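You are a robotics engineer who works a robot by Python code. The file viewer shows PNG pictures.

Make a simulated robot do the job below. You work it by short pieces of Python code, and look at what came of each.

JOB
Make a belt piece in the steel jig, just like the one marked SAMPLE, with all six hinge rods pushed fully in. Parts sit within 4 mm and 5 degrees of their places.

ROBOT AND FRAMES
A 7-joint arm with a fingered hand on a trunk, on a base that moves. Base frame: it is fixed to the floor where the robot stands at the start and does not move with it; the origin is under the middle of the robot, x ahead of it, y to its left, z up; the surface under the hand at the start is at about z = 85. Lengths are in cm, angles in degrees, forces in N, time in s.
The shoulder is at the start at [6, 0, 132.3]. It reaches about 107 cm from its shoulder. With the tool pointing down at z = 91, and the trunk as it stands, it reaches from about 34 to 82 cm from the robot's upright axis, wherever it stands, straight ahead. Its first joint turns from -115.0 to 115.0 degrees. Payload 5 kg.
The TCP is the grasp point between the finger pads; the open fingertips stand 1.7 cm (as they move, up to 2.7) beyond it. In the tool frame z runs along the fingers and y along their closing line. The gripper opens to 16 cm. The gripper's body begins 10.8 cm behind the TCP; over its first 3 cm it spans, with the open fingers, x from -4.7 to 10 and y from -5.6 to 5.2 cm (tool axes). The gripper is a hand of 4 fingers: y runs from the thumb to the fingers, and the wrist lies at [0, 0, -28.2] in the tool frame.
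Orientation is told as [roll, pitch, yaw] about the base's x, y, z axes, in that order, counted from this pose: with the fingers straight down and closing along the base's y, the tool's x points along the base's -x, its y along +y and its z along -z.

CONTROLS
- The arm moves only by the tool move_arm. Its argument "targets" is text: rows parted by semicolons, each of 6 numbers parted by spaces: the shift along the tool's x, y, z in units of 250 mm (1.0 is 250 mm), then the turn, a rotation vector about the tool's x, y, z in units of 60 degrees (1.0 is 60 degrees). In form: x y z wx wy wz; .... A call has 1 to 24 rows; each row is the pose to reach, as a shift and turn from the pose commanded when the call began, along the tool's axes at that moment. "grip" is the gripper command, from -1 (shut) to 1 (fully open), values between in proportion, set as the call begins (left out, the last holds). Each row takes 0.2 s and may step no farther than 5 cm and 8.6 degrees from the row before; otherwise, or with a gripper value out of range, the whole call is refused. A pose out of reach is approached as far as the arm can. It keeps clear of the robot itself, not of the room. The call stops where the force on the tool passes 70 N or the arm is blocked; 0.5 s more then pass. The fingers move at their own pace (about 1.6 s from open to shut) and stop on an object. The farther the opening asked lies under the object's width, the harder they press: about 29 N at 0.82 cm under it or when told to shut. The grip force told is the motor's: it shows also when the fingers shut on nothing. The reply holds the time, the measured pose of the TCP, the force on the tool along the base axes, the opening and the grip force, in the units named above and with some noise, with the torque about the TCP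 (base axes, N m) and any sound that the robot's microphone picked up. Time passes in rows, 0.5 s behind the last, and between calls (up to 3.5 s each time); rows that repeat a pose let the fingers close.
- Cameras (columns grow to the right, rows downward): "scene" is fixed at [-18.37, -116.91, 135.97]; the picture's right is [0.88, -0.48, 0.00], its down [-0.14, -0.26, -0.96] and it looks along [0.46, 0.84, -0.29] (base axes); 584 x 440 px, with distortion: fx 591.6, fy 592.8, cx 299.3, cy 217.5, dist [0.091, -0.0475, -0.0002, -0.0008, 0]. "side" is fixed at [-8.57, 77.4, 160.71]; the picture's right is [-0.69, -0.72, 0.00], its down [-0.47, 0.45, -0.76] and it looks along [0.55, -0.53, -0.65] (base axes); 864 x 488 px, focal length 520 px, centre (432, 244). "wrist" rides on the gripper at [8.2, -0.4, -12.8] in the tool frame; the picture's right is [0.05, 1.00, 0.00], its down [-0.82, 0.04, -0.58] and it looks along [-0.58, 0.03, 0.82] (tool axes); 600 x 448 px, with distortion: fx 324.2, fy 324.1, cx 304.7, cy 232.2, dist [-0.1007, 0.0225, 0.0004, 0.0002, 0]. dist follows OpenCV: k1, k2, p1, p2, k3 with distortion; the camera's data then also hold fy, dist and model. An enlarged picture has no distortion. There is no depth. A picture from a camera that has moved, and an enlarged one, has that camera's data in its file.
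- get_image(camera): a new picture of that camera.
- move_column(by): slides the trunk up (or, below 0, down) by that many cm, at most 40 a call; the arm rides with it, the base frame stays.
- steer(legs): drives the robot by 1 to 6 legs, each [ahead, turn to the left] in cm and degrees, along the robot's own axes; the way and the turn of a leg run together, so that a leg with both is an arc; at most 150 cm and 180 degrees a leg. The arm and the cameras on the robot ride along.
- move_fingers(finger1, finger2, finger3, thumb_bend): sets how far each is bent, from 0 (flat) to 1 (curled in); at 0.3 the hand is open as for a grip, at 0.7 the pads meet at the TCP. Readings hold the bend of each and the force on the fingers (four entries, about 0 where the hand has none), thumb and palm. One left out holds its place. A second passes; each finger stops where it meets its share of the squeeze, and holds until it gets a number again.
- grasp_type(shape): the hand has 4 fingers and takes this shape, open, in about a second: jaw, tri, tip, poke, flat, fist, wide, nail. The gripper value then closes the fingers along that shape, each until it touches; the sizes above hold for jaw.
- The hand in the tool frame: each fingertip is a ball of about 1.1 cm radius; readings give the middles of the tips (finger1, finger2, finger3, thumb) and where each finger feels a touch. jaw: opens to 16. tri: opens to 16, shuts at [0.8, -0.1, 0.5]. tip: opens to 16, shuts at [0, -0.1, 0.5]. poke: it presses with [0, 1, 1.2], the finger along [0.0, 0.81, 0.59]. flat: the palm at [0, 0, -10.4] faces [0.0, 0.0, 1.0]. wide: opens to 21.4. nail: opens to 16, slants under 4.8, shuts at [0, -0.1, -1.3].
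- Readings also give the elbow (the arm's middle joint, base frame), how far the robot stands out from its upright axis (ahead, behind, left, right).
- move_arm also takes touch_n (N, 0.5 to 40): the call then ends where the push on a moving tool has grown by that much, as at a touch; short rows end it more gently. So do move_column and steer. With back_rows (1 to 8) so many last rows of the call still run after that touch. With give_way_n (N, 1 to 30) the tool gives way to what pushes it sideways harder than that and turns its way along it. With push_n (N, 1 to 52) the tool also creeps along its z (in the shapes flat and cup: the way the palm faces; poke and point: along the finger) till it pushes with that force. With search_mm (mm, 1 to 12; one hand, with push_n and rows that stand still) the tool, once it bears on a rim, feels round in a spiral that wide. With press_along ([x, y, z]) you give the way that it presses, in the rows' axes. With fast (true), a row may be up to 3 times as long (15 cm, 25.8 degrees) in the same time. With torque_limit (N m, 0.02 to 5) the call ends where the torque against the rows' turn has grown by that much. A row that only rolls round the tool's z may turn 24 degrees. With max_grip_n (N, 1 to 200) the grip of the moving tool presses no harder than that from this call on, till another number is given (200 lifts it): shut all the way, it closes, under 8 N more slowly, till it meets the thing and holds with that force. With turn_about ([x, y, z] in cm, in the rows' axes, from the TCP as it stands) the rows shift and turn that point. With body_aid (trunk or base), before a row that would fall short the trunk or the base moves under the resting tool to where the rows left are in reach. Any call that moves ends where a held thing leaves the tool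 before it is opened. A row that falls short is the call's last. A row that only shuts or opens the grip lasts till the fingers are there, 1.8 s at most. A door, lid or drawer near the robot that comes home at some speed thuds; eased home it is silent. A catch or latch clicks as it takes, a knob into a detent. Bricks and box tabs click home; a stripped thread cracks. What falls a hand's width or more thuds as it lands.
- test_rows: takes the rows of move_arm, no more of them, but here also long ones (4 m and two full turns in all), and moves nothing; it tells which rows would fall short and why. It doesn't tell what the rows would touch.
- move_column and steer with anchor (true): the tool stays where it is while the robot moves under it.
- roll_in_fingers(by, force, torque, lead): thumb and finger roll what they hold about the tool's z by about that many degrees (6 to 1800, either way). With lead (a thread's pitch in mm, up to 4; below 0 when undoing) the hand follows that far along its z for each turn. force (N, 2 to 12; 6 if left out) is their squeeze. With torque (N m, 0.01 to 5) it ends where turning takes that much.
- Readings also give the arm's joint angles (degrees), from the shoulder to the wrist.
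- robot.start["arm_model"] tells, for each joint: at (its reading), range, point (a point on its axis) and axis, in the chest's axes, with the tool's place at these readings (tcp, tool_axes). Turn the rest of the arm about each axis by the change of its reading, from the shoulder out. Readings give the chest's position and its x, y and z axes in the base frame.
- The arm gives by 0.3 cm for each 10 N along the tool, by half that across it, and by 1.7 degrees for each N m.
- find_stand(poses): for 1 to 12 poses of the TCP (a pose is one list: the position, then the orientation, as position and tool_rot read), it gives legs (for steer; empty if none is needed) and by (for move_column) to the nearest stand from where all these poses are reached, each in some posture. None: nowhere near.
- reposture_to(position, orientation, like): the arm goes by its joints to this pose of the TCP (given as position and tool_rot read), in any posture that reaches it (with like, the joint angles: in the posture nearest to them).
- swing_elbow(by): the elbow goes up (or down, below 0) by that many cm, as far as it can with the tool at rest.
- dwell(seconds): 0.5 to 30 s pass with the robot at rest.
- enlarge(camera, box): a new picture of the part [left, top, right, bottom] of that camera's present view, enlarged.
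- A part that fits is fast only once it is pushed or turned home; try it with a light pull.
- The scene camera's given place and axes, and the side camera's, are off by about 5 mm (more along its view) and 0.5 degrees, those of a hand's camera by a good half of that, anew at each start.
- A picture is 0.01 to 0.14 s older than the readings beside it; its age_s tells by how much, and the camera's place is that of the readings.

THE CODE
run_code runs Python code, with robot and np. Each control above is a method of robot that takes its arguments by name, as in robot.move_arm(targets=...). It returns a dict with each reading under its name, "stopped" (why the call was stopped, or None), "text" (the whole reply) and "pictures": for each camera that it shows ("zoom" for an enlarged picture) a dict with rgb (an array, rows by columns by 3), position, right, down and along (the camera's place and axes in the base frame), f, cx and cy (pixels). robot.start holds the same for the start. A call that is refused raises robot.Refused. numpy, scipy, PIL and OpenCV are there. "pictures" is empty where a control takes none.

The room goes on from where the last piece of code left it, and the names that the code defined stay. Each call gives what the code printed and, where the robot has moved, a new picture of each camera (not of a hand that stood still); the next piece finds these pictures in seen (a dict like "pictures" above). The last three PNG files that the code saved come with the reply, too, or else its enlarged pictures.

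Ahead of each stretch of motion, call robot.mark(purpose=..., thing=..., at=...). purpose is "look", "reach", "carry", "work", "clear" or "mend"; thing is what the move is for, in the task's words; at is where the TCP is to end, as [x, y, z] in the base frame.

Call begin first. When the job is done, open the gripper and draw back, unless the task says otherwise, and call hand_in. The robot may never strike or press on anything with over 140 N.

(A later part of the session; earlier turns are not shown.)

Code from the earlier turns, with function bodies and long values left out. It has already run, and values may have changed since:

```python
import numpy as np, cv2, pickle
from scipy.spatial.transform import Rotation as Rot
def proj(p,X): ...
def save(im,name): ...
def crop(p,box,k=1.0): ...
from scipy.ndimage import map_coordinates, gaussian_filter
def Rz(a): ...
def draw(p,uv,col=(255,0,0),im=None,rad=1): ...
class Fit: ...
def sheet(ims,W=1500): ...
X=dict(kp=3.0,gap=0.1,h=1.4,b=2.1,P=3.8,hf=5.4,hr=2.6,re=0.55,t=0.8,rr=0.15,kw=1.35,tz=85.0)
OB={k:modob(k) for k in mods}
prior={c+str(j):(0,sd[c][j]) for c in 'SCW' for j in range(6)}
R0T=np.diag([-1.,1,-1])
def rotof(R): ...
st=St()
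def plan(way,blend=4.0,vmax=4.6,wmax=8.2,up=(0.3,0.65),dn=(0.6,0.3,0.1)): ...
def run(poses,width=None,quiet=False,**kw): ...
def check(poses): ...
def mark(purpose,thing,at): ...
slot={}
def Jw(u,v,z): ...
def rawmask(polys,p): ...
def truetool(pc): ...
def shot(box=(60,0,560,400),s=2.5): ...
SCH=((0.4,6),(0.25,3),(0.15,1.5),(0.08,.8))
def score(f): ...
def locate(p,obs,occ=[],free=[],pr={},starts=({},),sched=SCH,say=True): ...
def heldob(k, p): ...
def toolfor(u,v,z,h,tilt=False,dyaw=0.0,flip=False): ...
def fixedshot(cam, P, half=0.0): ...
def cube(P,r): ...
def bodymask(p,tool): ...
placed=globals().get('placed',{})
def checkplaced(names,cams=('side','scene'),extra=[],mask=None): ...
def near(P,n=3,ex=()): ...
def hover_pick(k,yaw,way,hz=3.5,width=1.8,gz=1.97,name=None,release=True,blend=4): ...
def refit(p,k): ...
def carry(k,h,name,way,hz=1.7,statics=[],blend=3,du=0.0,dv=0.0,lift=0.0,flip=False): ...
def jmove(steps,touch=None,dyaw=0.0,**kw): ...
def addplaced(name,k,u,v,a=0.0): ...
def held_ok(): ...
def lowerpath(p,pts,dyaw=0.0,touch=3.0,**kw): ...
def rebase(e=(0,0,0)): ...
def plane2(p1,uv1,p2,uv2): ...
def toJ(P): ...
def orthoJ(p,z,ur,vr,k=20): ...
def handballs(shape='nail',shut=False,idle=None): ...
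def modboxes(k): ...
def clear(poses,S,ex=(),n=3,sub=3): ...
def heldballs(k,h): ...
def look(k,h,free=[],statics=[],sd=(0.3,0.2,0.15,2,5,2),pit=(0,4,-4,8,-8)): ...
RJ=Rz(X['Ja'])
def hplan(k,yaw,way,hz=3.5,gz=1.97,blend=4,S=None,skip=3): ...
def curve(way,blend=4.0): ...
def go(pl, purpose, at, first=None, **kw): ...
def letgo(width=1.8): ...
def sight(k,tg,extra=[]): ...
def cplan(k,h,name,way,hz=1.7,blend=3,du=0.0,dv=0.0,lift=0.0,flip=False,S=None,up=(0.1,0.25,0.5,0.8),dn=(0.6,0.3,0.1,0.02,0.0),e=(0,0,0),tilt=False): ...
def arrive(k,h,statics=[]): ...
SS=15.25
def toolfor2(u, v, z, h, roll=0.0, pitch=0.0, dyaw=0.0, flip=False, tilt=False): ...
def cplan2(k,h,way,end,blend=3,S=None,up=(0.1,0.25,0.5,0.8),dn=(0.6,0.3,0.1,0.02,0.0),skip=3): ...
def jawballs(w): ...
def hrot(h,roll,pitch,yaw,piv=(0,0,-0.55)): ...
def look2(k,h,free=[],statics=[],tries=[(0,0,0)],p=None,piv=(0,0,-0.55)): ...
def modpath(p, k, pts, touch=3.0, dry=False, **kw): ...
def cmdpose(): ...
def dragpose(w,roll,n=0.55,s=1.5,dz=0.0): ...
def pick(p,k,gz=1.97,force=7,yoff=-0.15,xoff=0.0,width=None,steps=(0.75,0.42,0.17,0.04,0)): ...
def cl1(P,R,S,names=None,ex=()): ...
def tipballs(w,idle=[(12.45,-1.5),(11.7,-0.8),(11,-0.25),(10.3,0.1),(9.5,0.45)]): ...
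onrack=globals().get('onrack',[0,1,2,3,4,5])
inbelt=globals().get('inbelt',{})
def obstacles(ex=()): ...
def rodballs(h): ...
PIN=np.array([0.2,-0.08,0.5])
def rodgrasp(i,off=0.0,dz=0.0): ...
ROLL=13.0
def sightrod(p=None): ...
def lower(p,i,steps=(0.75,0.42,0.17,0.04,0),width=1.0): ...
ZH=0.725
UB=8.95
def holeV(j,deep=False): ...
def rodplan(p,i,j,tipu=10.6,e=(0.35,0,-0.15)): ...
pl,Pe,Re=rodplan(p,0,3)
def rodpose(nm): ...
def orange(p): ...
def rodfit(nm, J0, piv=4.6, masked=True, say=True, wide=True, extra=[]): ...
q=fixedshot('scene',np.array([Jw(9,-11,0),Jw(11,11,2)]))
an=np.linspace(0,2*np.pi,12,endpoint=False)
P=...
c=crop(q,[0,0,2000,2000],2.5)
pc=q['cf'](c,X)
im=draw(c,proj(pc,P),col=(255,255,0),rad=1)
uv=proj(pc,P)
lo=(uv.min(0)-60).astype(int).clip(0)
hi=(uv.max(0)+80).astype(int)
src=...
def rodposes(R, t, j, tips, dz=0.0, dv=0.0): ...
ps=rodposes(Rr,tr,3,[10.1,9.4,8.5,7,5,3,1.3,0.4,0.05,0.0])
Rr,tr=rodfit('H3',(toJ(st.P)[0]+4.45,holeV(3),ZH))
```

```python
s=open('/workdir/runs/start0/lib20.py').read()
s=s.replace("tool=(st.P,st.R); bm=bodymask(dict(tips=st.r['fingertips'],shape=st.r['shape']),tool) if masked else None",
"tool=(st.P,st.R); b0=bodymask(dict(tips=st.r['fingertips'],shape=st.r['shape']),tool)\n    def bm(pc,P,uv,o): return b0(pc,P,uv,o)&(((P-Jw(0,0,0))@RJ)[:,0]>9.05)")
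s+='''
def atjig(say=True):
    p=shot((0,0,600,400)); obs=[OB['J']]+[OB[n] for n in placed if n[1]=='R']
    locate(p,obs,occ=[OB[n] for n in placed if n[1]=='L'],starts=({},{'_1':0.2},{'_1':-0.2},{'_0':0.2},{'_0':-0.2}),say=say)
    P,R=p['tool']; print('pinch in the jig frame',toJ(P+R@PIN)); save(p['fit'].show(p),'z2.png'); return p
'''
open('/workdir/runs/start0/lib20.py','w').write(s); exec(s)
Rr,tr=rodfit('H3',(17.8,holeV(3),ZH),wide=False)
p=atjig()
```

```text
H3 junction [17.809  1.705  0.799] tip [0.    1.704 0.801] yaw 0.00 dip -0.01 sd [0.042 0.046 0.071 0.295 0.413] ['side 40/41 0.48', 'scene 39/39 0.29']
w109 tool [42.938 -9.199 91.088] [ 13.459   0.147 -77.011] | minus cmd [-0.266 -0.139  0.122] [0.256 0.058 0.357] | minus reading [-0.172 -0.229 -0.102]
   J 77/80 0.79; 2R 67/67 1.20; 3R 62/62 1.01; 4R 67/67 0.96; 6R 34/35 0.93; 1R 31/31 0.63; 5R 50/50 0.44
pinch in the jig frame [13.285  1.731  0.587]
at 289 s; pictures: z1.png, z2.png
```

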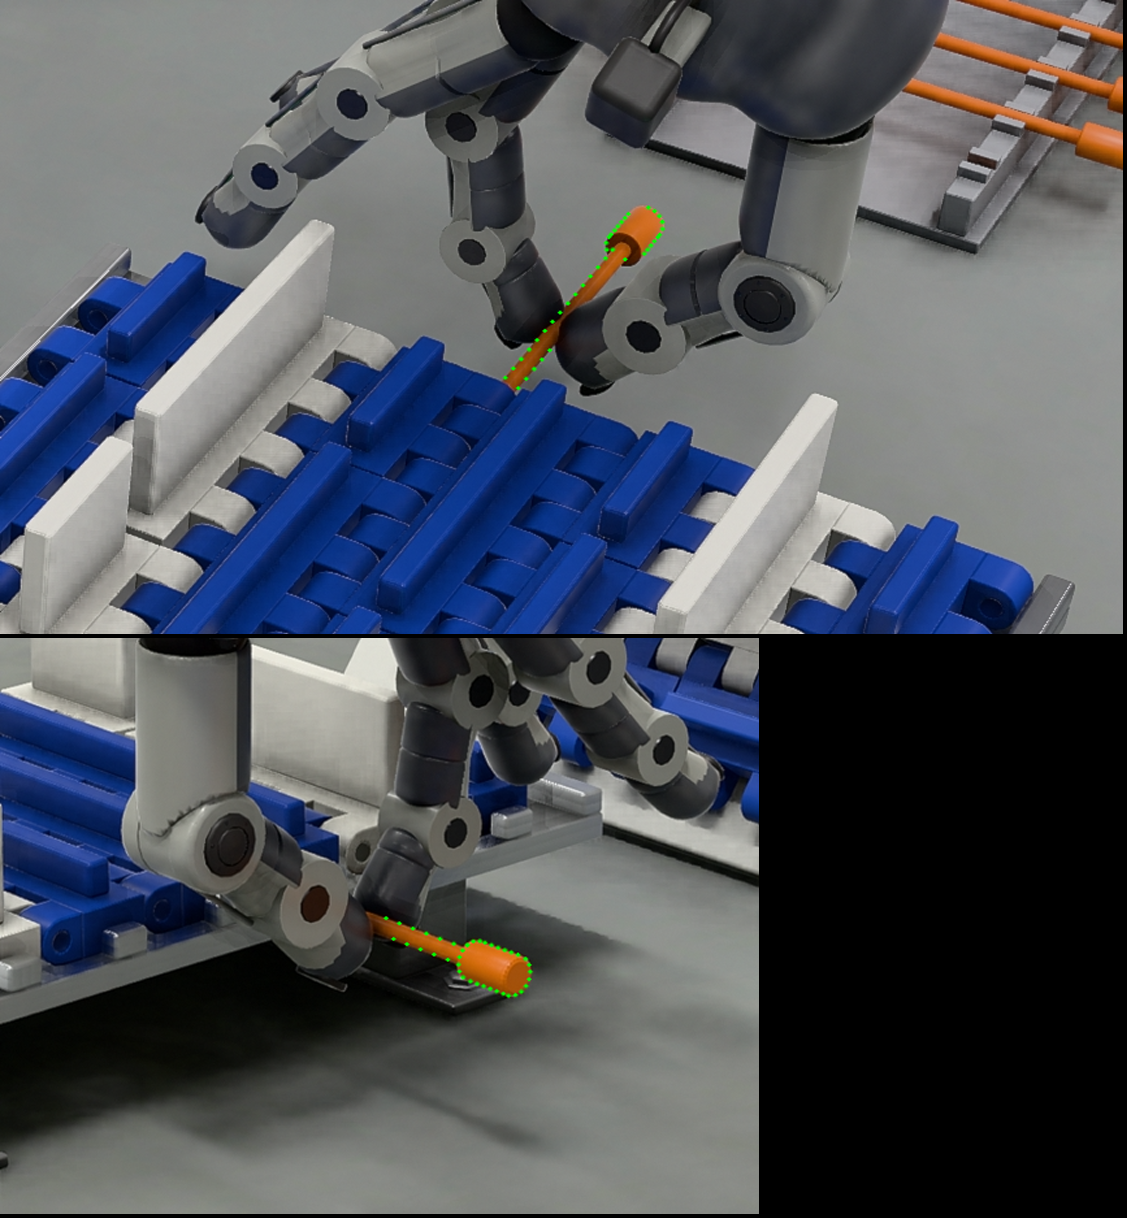

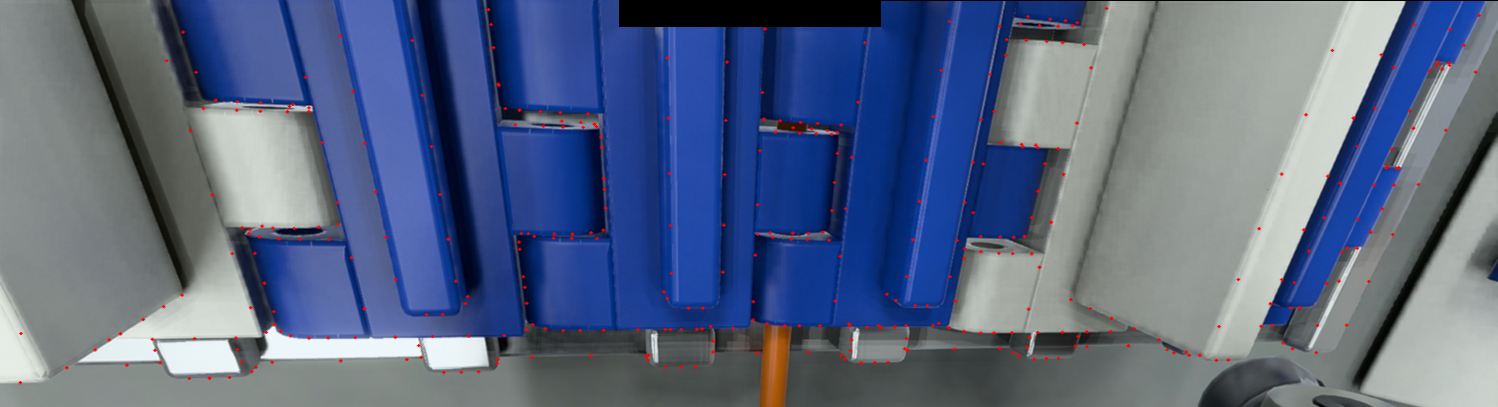

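```python
src='''
PUSH=np.array([0.2,0.03,0.5])
def behind(p,j,uj,pitch=0.0,zc=0.66):
    st.P,st.R=p['tool']; c0=toJ(st.P+st.R@PUSH); u1=uj+1.8+1.35+0.35; v=holeV(j,True)*0.5+c0[1]*0.5
    R1=RJ@Rot.from_euler('y',pitch,degrees=True).as_matrix()@Rot.from_euler('x',ROLL,degrees=True).as_matrix()@R0T
    rv=Rot.from_matrix(R1@st.R.T).as_rotvec(); ps=[(st.P,st.R)]
    for s in (0.08,0.28,0.55,0.8,0.95,1.0,1.0):
        R=Rot.from_rotvec(rv*s).as_matrix()@st.R; ps.append((Jw(*(c0+(np.array([u1,v,zc])-c0)*s))-R@PUSH,R))
    return ps
'''
open('/workdir/runs/start0/lib22.py','w').write(src); exec(src)
ps=behind(p,3,17.81); print([np.round(toJ(P+R@PUSH),2) for P,R in ps][::7],rotof(ps[-1][1]))
mark('reach','hinge rod (its head, to push it home)',ps[-1][0]); r=run(ps,width=2.4)
Rr,tr=rodfit('H3',(17.8,holeV(3),0.65),wide=False)
z=robot.enlarge(camera='wrist',box=[210,90,410,240])['pictures']['zoom']; save(z['rgb'],'z2.png')
```

```text
[array([13.29,  1.84,  0.61]), array([21.31,  1.84,  0.66])] [ 13.      0.    -77.254]
t 291.9 stop None | pos [44.94, -16.81, 91.4] [13.1, 0.2, -77.4] | cmd [ 44.71 -17.02  91.14] [ 13.     0.   -77.25] 
   F [0.0, -0.1, -0.3] T [0.02, 0.0, 0.01] w 2.49 gf 0.0 ff [0.0, 0.0, 0.1, 0.0, 0.0, 0.1] 
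   tips [[2.94, 12.23, -1.23], [-0.03, 2.13, 0.67], [-3.03, 12.17, -1.24], [0.04, -2.54, 0.36]] q [78.5, 49.1, 7.7, 113.2, 19.9, 11.2, -72.1]
    joints allow a turn about the tool's z of : [300.0, -170.0]
H3 junction [17.509  1.753  0.643] tip [-0.299  1.789  0.685] yaw -0.12 dip -0.14 sd [0.079 0.052 0.068 0.303 0.386] ['side 53/53 0.33', 'scene 7/7 0.29']
at 292 s; pictures: scene, wrist, side, z1.png, z2.png
```

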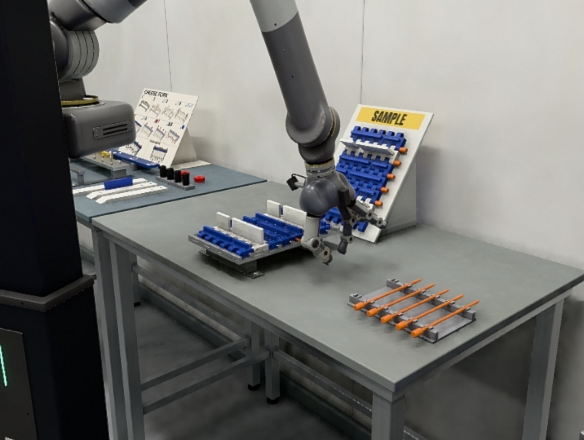

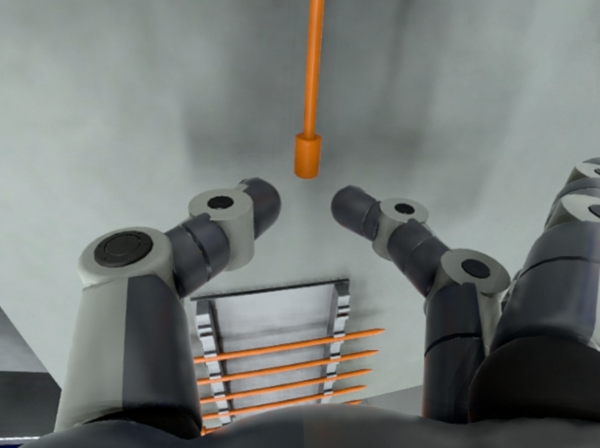

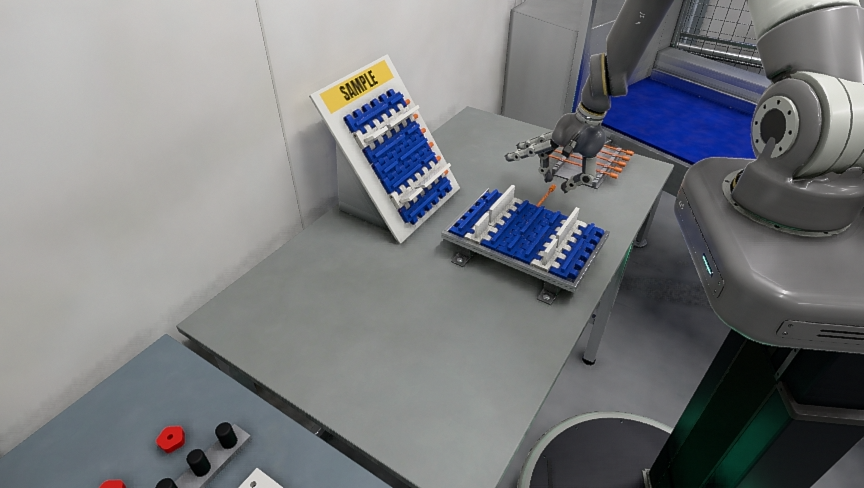

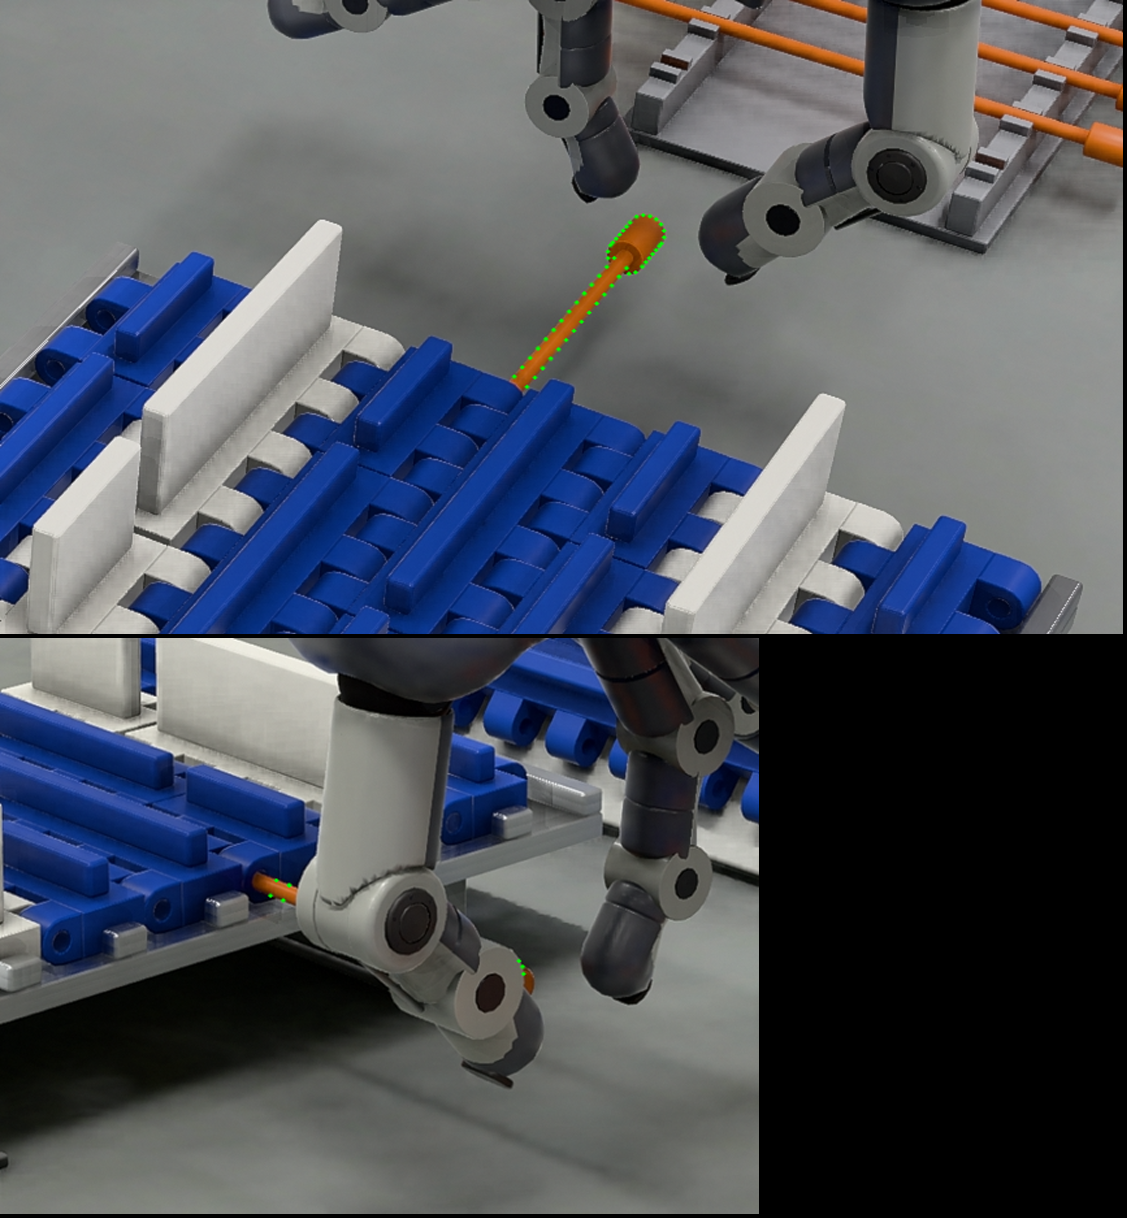

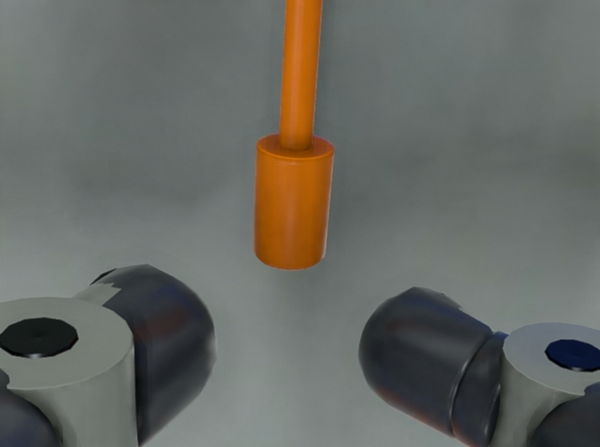

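```python
src='''
def pushposes(j,us,v0=None,z0=0.62,z1=0.66):
    c0=toJ(st.P+st.R@PUSH); v1=holeV(j,True); v0=v1 if v0 is None else v0; ps=[(st.P,st.R)]
    for u in us:
        s=np.clip((c0[0]-u)/(c0[0]-11.5),0,1); ps.append((Jw(u,v0+(v1-v0)*s,z0+(z1-z0)*s)-st.R@PUSH,st.R))
    return ps
'''
open('/workdir/runs/start0/lib23.py','w').write(src); exec(src)
st.P=st.P+[0,0,0.2]
ps=pushposes(3,[20.9,20.3,19.3,17.5,15.5,13.7,12.7,12.2,11.95,11.78,11.63,11.5,11.38,11.28,11.2],v0=1.8)
mark('work',st.thing,ps[-1][0]); r=run(ps,width=0.4,touch_n=5); print(r['text'][-400:])
p=atjig()
z=robot.enlarge(camera='wrist',box=[210,90,410,240])['pictures']['zoom']; save(z['rgb'],'z1.png')
q=fixedshot('side',cube(Jw(10,1.8,1),3)); save(q['rgb'],'z3.png')
```

```text
t 298.4 stop None | pos [42.85, -6.99, 91.12] [13.1, 0.1, -77.4] | cmd [42.48 -7.16 91.14] [ 13.     0.   -77.25] 
   F [-0.5, -1.7, 0.0] T [-0.02, 0.01, 0.02] w 0.48 gf 0.0 ff [0.1, 0.5, 0.0, 0.0, 0.7, 0.0] 
   tips [[3.06, 12.22, -1.16], [0.01, 1.2, 0.62], [-2.98, 12.39, -1.47], [0.0, -1.51, 0.43]] q [72.6, 46.4, 11.5, 124.3, 25.8, -0.5, -64.2]
    touch : [None, [0.77, 0.41, 0.54], None, [0.66, -0.65, 0.52]]
    joints allow a turn about the tool's z of : [360.0, -300.0]
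 0.52]]
joint angles: [72.6, 46.4, 11.5, 124.3, 25.8, -0.5, -64.2]
elbow: [24.55, -9.03, 156.57]
joints allow a turn about the tool's z of: [360.0, -300.0]
trunk travel left (down, up): [-93.3, 5.7]
robot x, y, heading: [-5.79, 3.21, 39.5]
stands out: [44.6, 30.2, 34.5, 48.9]
chest position: [-6.15, 3.5, 132.27]
chest axes: [[0.7726, 0.6349, 0.0], [-0.6349, 0.7726, 0.0002], [0.0001, -0.0001, 1.0]]
w110 tool [42.678 -7.244 91.009] [ 13.149   0.108 -77.345] | minus cmd [ 0.201 -0.08  -0.128] [ 0.149  0.108 -0.091] | minus reading [-0.172 -0.254 -0.111]
   J 67/71 0.65; 2R 100/100 1.51; 3R 86/86 1.33; 4R 82/91 2.37; 6R 41/41 0.97; 1R 45/45 0.39; 5R 53/60 2.32
pinch in the jig frame [11.321  1.906  0.507]
at 298 s; pictures: scene, wrist, side, z2.png, z1.png, z3.png
```

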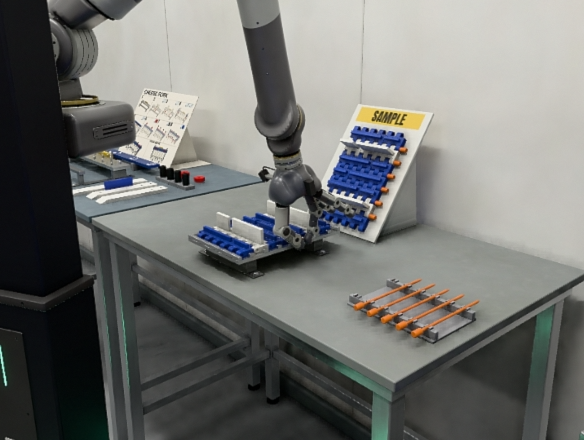

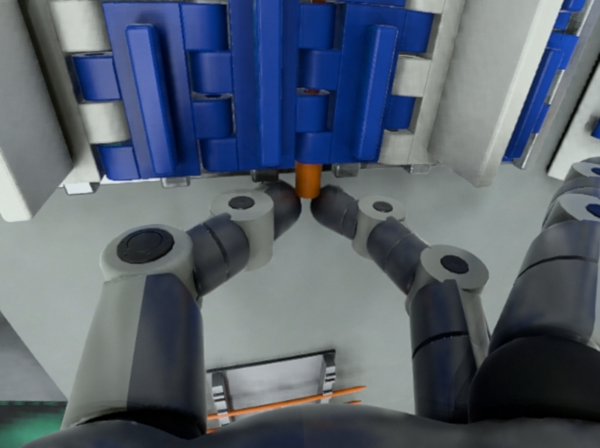

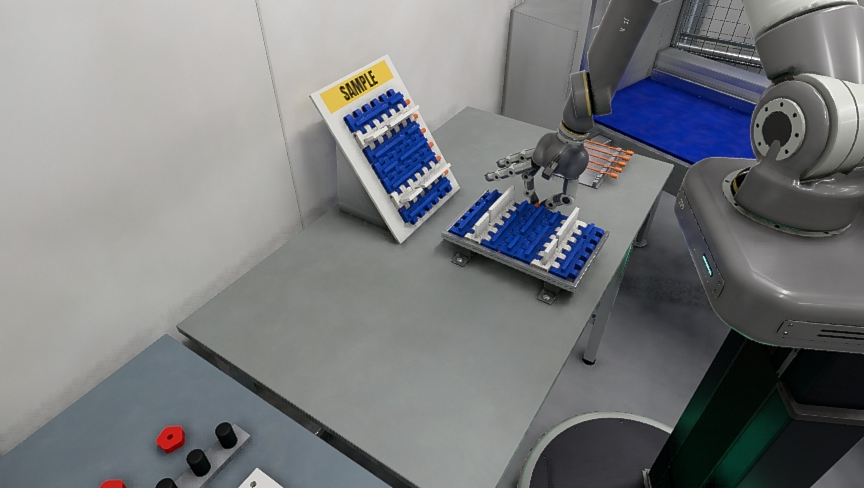

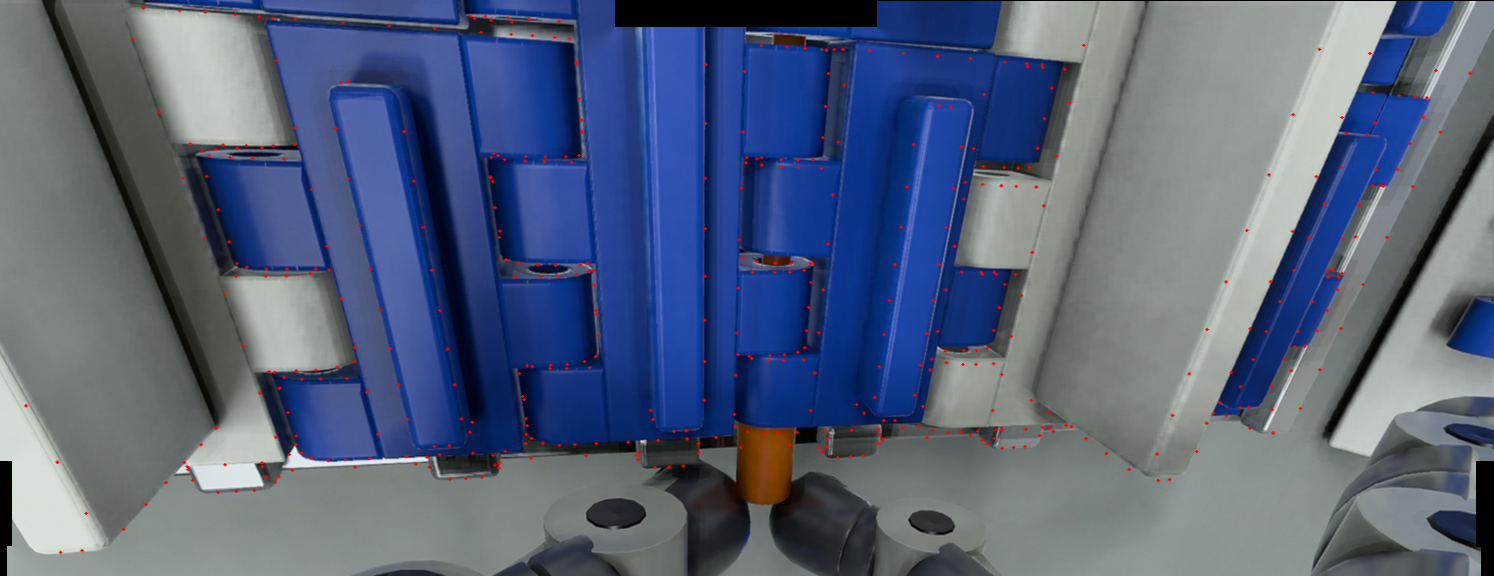

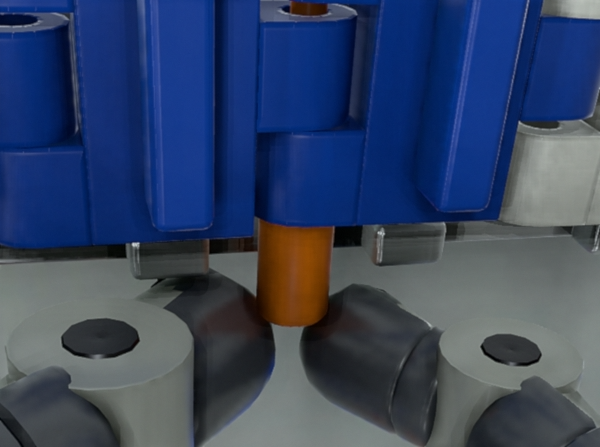

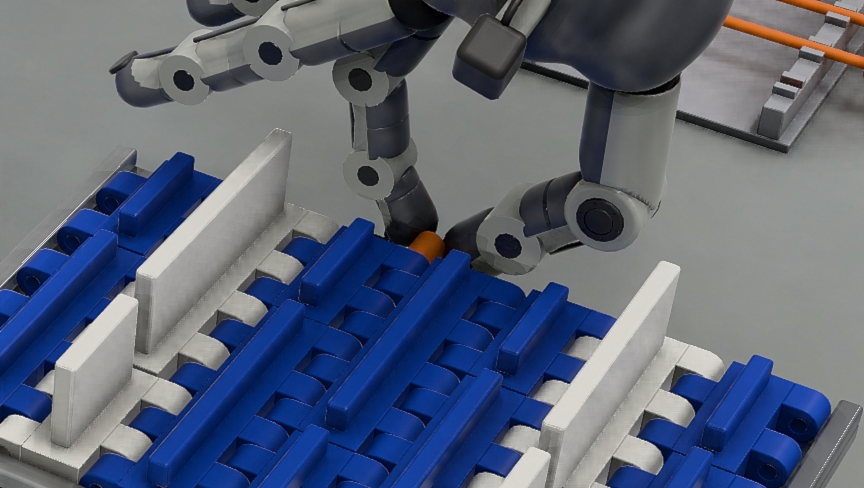

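```python
src='''
def allfit(p,rods=[],names=None,masked=True,pic=True):
    names=names or list(placed); qs=[fixedshot(c,np.array([Jw(u,v,z) for u in (-9.5,12) for v in (-14.5,14.5) for z in (0,5)])) for c in ('side','scene')]
    tool=p['tool'] if p else (st.P,st.R); bm=bodymask(dict(tips=st.r['fingertips'],shape=st.r['shape']),tool)
    def outside(m):
        def f(pc,P,uv,o):
            ok=m(pc,P,uv,o)
            return ok&(((P-Jw(0,0,0))@RJ)[:,0]>8.6)&(((P-Jw(0,0,0))@RJ)[:,0]>toJ(o[1](X)[1])[0]-0.05) if o[2][0]=='H' else ok
        return f
    obs=[OB[n] for n in placed]+[OB[k] for k in rods]; f=Fit(X)
    f.views=[(q,q['cf'],obs,[OB['J']],outside(bm)) for q in qs]; fr=[n+s for n in names for s in 'uva']+[k+s for k in rods for s in 'uvz']
    pr={k:(X[k],0.2 if k[-1]!='a' else 1.0) for k in fr}
    if p:
        f.views.append((p,p['cf'],obs+[OB['J']],[],outside(p['mask']))); vf=[p['name']+'_%d'%i for i in range(6)]; fr+=vf; pr.update({k:prior[k] for k in vf})
    for rng,sg in SCH[1:]+SCH[3:]: f.match(rng); f.solve(fr,pr,sig=sg)
    if p: p['tool']=truetool(p['cf'](p,X))
    print('  '+' '.join('%s(%.2f,%.2f,%.1f)'%(n,X[n+'u']-slot[n][0],X[n+'v']-slot[n][1],X[n+'a']) for n in sorted(names)))
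    for k in rods:
        j=int(k[1]); n='%dR'%(j+1); t=toJ(OB[k][1](X)[1]); side=X[n+'u']+(X['kp']*(2 if placed[n][1]=='S' else 4)-X['gap'])/2
        print('  ',k,'junction',t,'belt side %.2f gap %.2f'%(side,t[0]-side),['%s %d/%d %.2f'%(m['p']['name'],len(m['idx']),len(m['all']),np.median(np.abs(f.res1(m,X)))) for m in f.m if m['ob'][2]==k and len(m['idx'])])
    if pic: save(sheet([f.show(q,pad=30) for q in qs],1700),'z3.png')
    st.f=f; return f
def homed(j):
    k='H%d'%j
    for c,v in zip('uvzab',(8.85-9,holeV(j),0.7,0,0)): X[k+c]=float(v)
    OB[k]=(OB['R0'][0],rodpose(k),k); inbelt[j]=k
'''
open('/workdir/runs/start0/lib24.py','w').write(src); exec(src)
homed(3); f=allfit(p,['H3']); print(toJ(p['tool'][0]+p['tool'][1]@PUSH)); save(f.show(p),'z2.png')
# the sample's heads for comparison
Rb=Rot.from_euler('x',54.8,degrees=True).as_matrix(); b0=np.array([0,23.8,-4.5])
q=fixedshot('scene',np.array([Jw(*(b0+Rb@[u,SS+v,z])) for u in (6,12) for v in (-11,11) for z in (0,2)])); save(cv2.resize(q['rgb'],None,fx=1.6,fy=1.6,interpolation=cv2.INTER_CUBIC),'z1.png')
```

```text
0L(0.02,-0.12,-0.2) 0R(-0.01,-0.09,-0.3) 1L(-0.00,-0.12,-0.8) 1R(0.05,0.00,0.1) 2L(0.08,-0.03,0.2) 2R(0.10,-0.01,0.0) 3L(-0.02,-0.08,0.3) 3R(-0.03,-0.06,0.2) 4L(-0.09,-0.07,0.2) 4R(-0.12,0.01,-0.6) 5L(-0.07,-0.10,0.5) 5R(0.04,-0.01,-0.7) 6L(0.02,0.05,0.0) 6R(0.02,0.01,-0.8)
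   H3 junction [8.796 1.956 0.644] belt side 8.83 gap -0.03 ['side 13/13 0.29', 'scene 3/3 0.76', 'w110 20/20 0.29']
[11.317  2.009  0.546]
at 298 s; pictures: z3.png, z2.png, z1.png
```

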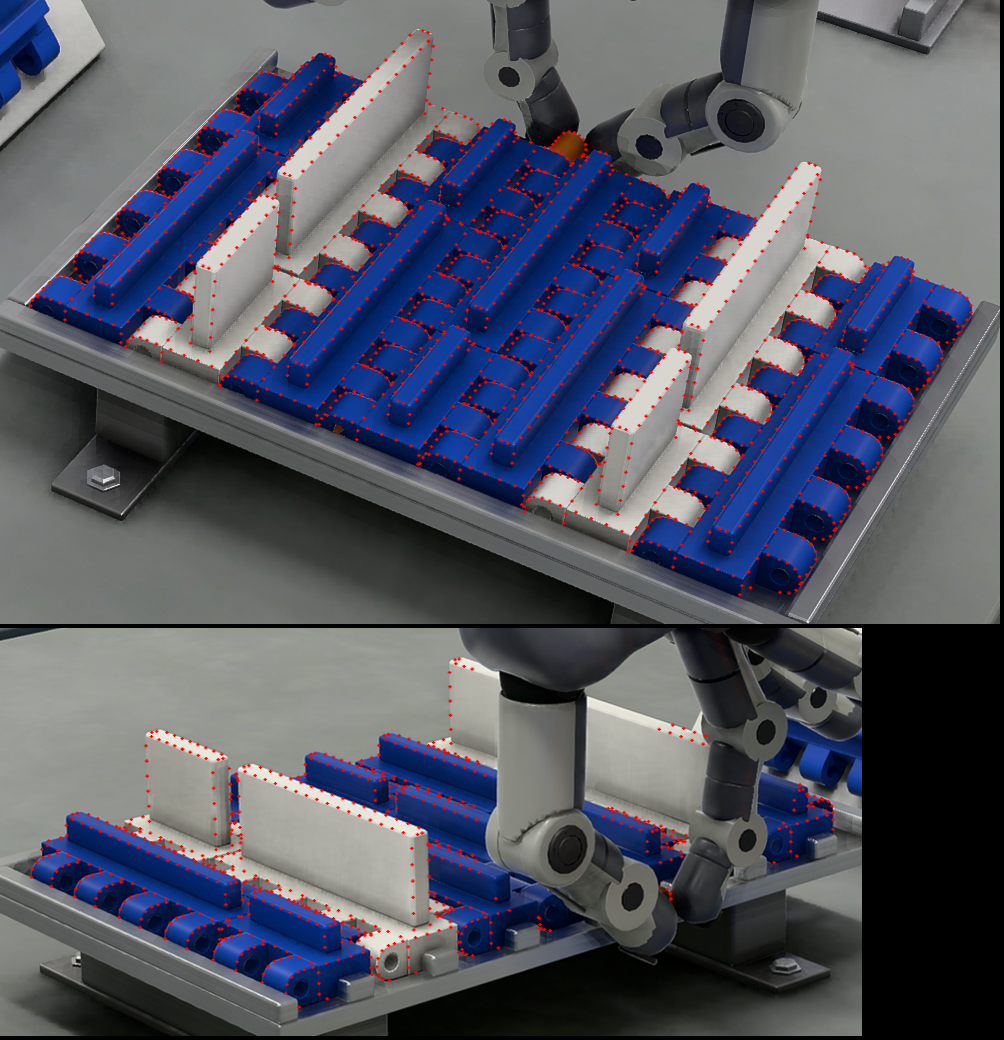

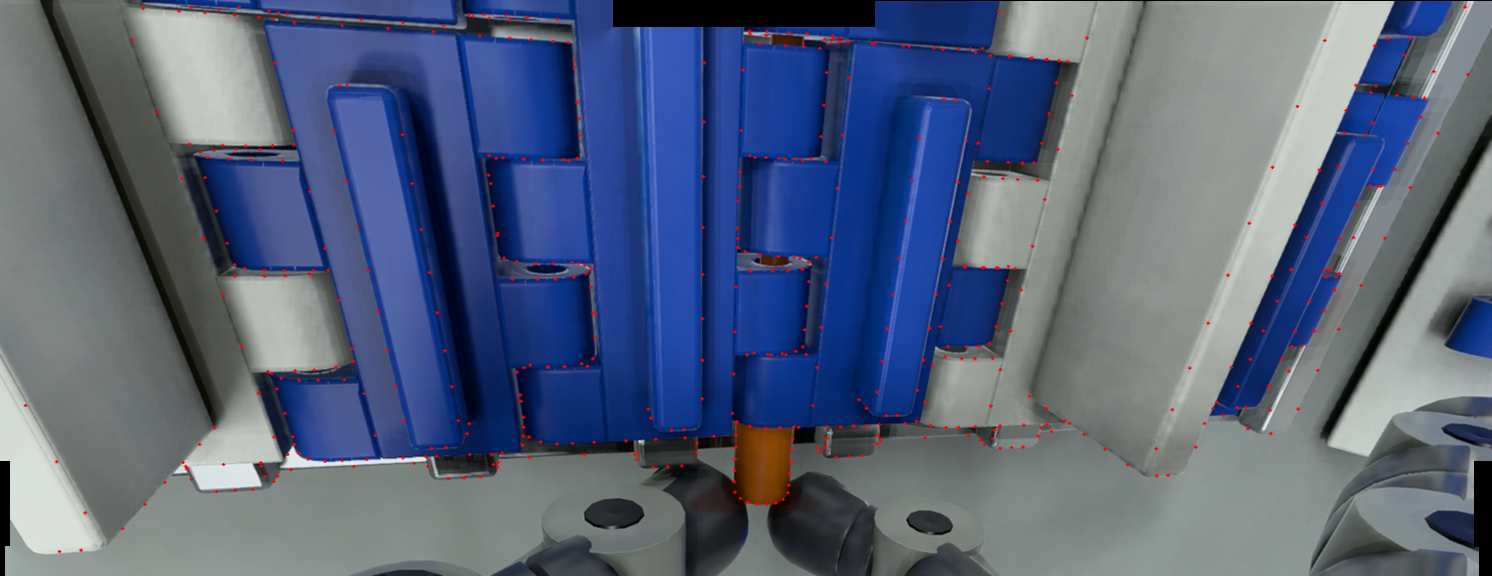

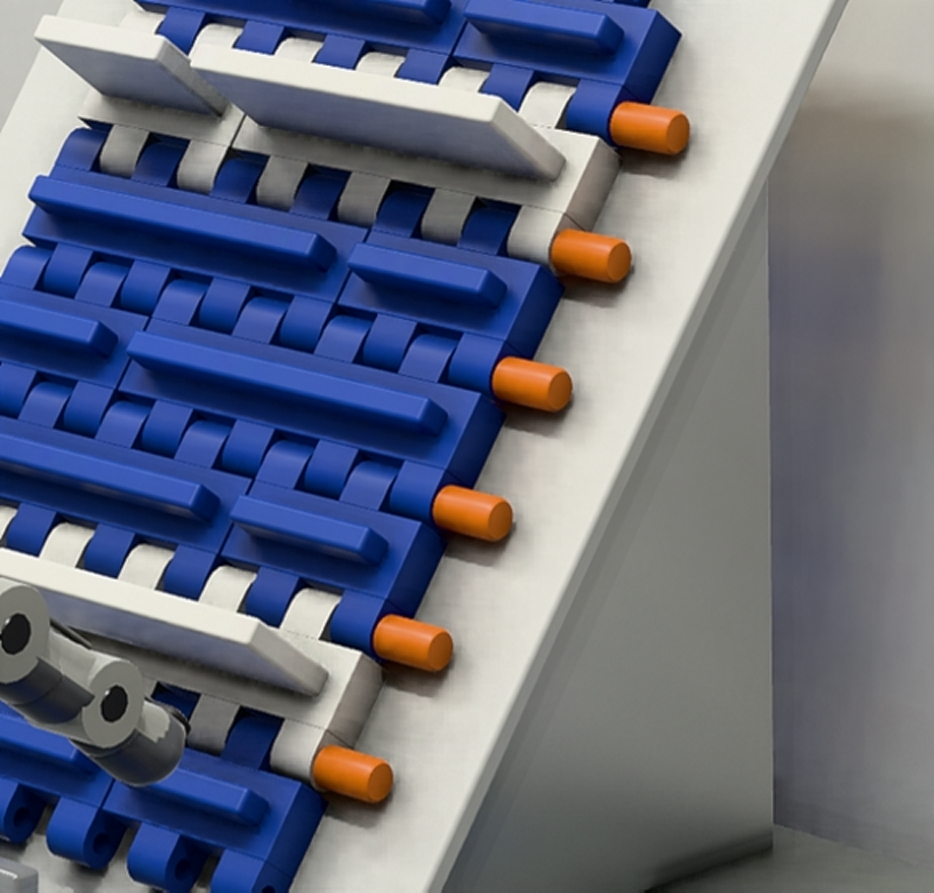

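```python
mark('work',st.thing,st.P+RJ@[-0.25,0,0.1])
r=jmove([(-0.08,-0.03,0.05),(-0.16,-0.06,0.1),(-0.24,-0.08,0.12),(-0.3,-0.08,0.12),(-0.3,-0.08,0.12)],touch=6); print([l for l in r['text'].split('\n') if 'sound' in l.lower() or 'click' in l.lower() or 'mean' in l.lower()])
p=atjig(); f=allfit(p,['H3'],pic=False)
z=robot.enlarge(camera='wrist',box=[210,90,410,240])['pictures']['zoom']; save(z['rgb'],'z1.png')
```

```text
t 299.8 stop None | pos [42.7, -6.9, 91.04] [13.1, 0.1, -77.4] | cmd [42.33 -6.89 91.26] [ 13.     0.   -77.25] 
   F [0.7, -3.6, -0.4] T [-0.02, 0.03, 0.01] w 0.37 gf 0.1 ff [0.0, 1.9, 0.1, 0.1, 2.9, 0.1] 
   tips [[3.06, 12.22, -1.16], [0.04, 1.5, 0.74], [-2.98, 12.39, -1.47], [0.0, -1.5, 0.57]] q [72.7, 46.2, 11.7, 124.8, 25.9, -1.0, -64.0]
    touch : [None, [0.46, 0.75, 0.48], None, [0.79, -1.05, 0.42]]
    joints allow a turn about the tool's z of : [300.0, -300.0]
[]
w111 tool [42.465 -7.012 91.089] [ 13.112   0.01  -77.255] | minus cmd [ 0.132 -0.123 -0.168] [ 0.112  0.01  -0.   ] | minus reading [-0.235 -0.112  0.049]
   J 66/69 1.12; 2R 106/106 0.75; 3R 96/96 1.04; 4R 93/93 0.86; 6R 41/41 0.73; 1R 50/50 0.62; 5R 63/64 1.17
pinch in the jig frame [11.049  1.749  0.587]
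  0L(0.02,-0.12,-0.2) 0R(-0.01,-0.09,-0.3) 1L(-0.00,-0.12,-0.8) 1R(0.05,0.00,0.1) 2L(0.07,-0.03,0.3) 2R(0.09,-0.01,0.0) 3L(-0.02,-0.08,0.3) 3R(-0.05,-0.06,0.1) 4L(-0.08,-0.08,0.0) 4R(-0.12,-0.02,-0.9) 5L(-0.07,-0.10,0.5) 5R(0.05,-0.01,-0.8) 6L(0.02,0.06,-0.0) 6R(0.03,0.01,-0.9)
   H3 junction [8.799 1.9   0.63 ] belt side 8.83 gap -0.03 ['side 10/11 0.51', 'scene 3/4 0.35', 'w111 19/19 0.45']
at 300 s; pictures: scene, wrist, side, z2.png, z1.png
```

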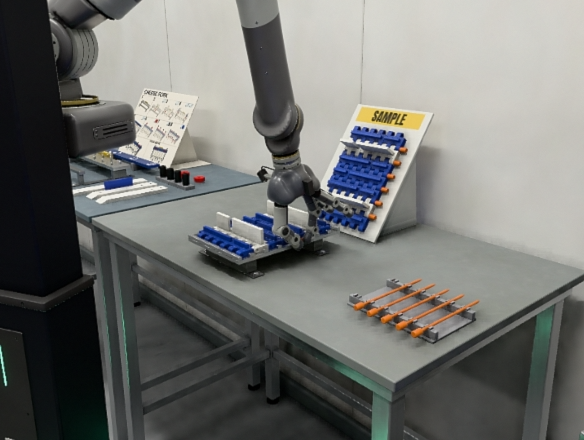

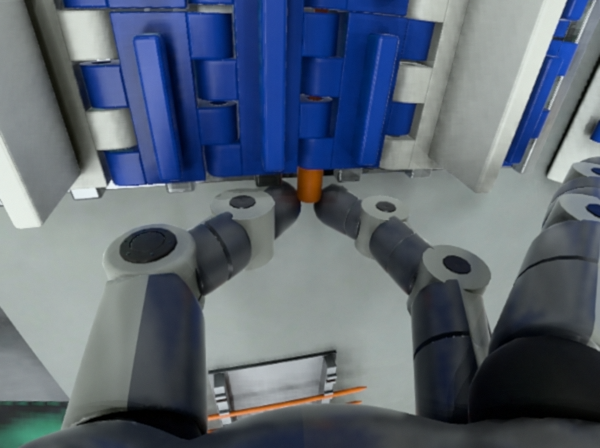

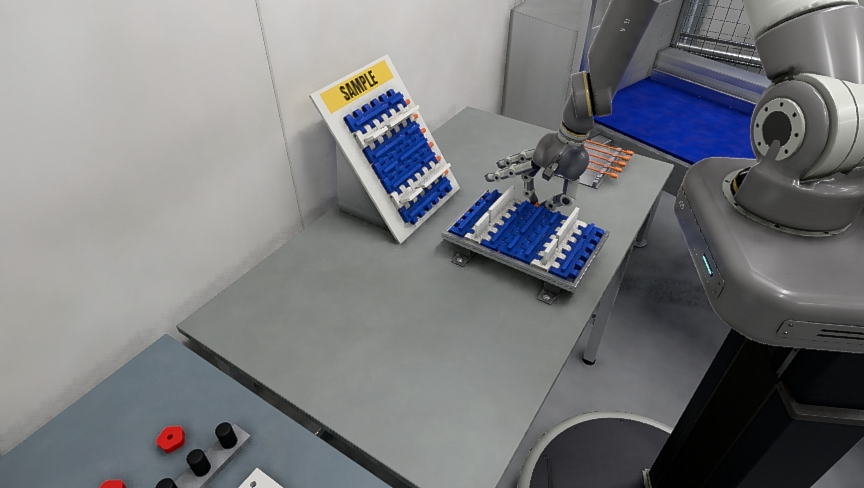

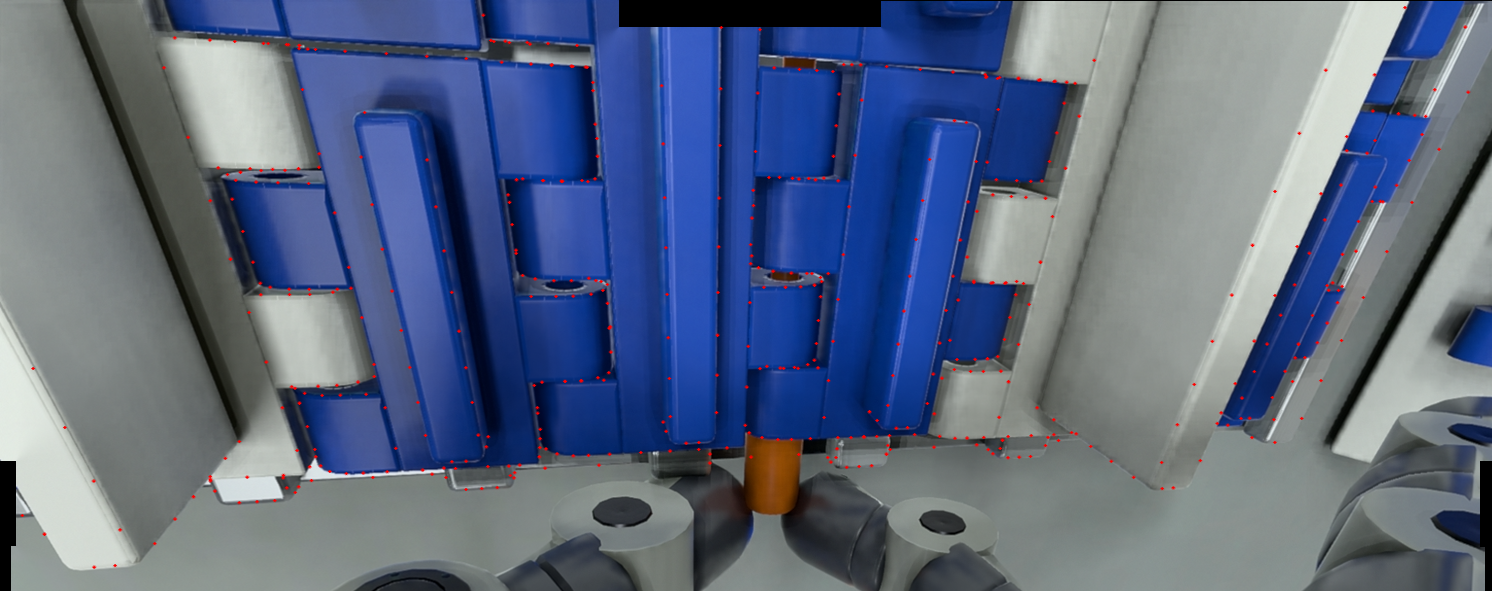

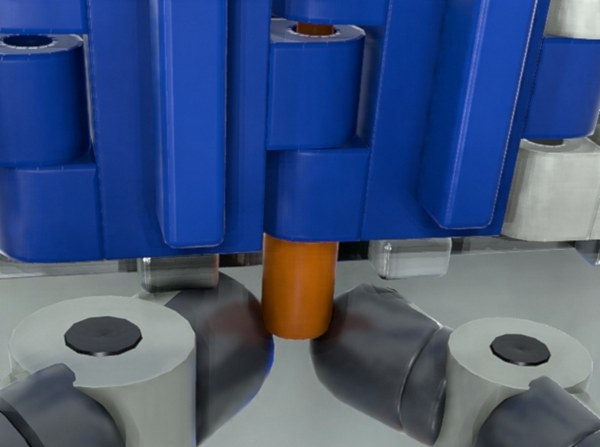

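```python
src='''
def torack(p,i,HZ=2.0,e=(-0.35,0.1,-0.12),dry=False):
    st.P,st.R=p['tool']; Pg,Rg=rodgrasp(i); Pe=Pg+[0,0,HZ]-np.array(e); a=toJ(st.P); b=toJ(Pe)
    m=Jw(b[0]-1.0,b[1]+0.3*np.sign(a[1]-b[1]),2.6)
    pl=plan([(st.P+RJ@[3.5,0,0.4],Rz(-1)@st.R),(m,Rz(3)@Rg),(Pe,Rg)],blend=[2.0,3.0],up=(0.12,0.35,0.7),dn=(0.6,0.3,0.1,0.02,0.0))
    c=clear(pl[1:],tipballs(1.0,idle=[(12.45,-1.5),(12.1,-1.1)]),(),n=4)
    if not check(pl[:24]) or c<0.3 or dry: return None
    mark('clear',st.thing,pl[2][0]); st.thing='hinge rod'; mark('reach',st.thing,Pg); r=run(pl,width=1.0)
    st.P=st.P+np.array(e); return sightrod()
'''
open('/workdir/runs/start0/lib25.py','w').write(src.replace("mark('clear',st.thing,pl[2][0]); ","")); exec(src.replace("mark('clear',st.thing,pl[2][0]); ",""))
p2=torack(p,1)
if p2: p=p2; f=allfit(None,['H3'])
```

```text
clearance: R1 0.68 (row 15.0, at [ 0.  -1.8  0.5]); R2 1.31 (row 15.0, at [0.  1.6 0.7]); rack post 1.37 (row 15.0, at [ 0.  -1.8  0.5]); head 1.54 (row 0.0, at [ 0.  -1.8  0.5])
18 rows: every row is in reach
t 303.4 stop None | pos [44.69, -32.85, 89.97] [12.8, -0.3, -167.2] | cmd [ 44.51 -33.19  89.89] [  13.      0.   -167.23] 
   F [-0.9, 0.7, -0.1] T [0.0, 0.02, 0.0] w 1.16 gf 0.1 ff [0.0, 0.0, 0.0, 0.0, 0.1, 0.0] 
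   tips [[3.06, 12.22, -1.16], [0.02, 1.56, 0.58], [-2.98, 12.39, -1.47], [0.0, -1.79, 0.39]] q [48.9, 64.8, -36.9, 95.7, 48.1, 31.8, -7.1]
    joints allow a turn about the tool's z of : [200.0, -250.0]
w112 tool [ 44.159 -32.792  89.909] [  12.908   -0.332 -167.173] | minus cmd [0.003 0.301 0.135] [-0.092 -0.332  0.054] | minus reading [-0.531  0.058 -0.061]
   R1 72/72 0.42; R2 55/55 0.40; R3 38/38 0.32; R4 45/48 0.25; R5 60/63 0.30
  0L(0.02,-0.12,-0.2) 0R(-0.01,-0.09,-0.3) 1L(-0.00,-0.12,-0.8) 1R(0.05,0.00,0.1) 2L(0.06,-0.03,0.3) 2R(0.06,-0.00,0.2) 3L(-0.02,-0.08,0.3) 3R(-0.04,-0.05,0.3) 4L(-0.08,-0.08,0.1) 4R(-0.16,-0.03,-0.9) 5L(-0.08,-0.10,0.4) 5R(0.03,-0.01,-0.7) 6L(0.01,0.06,-0.0) 6R(0.01,0.03,-0.9)
   H3 junction [8.718 1.883 0.661] belt side 8.80 gap -0.08 ['side 13/13 0.41', 'scene 28/28 0.43']
at 303 s; pictures: scene, wrist, side, z1.png, z3.png
```

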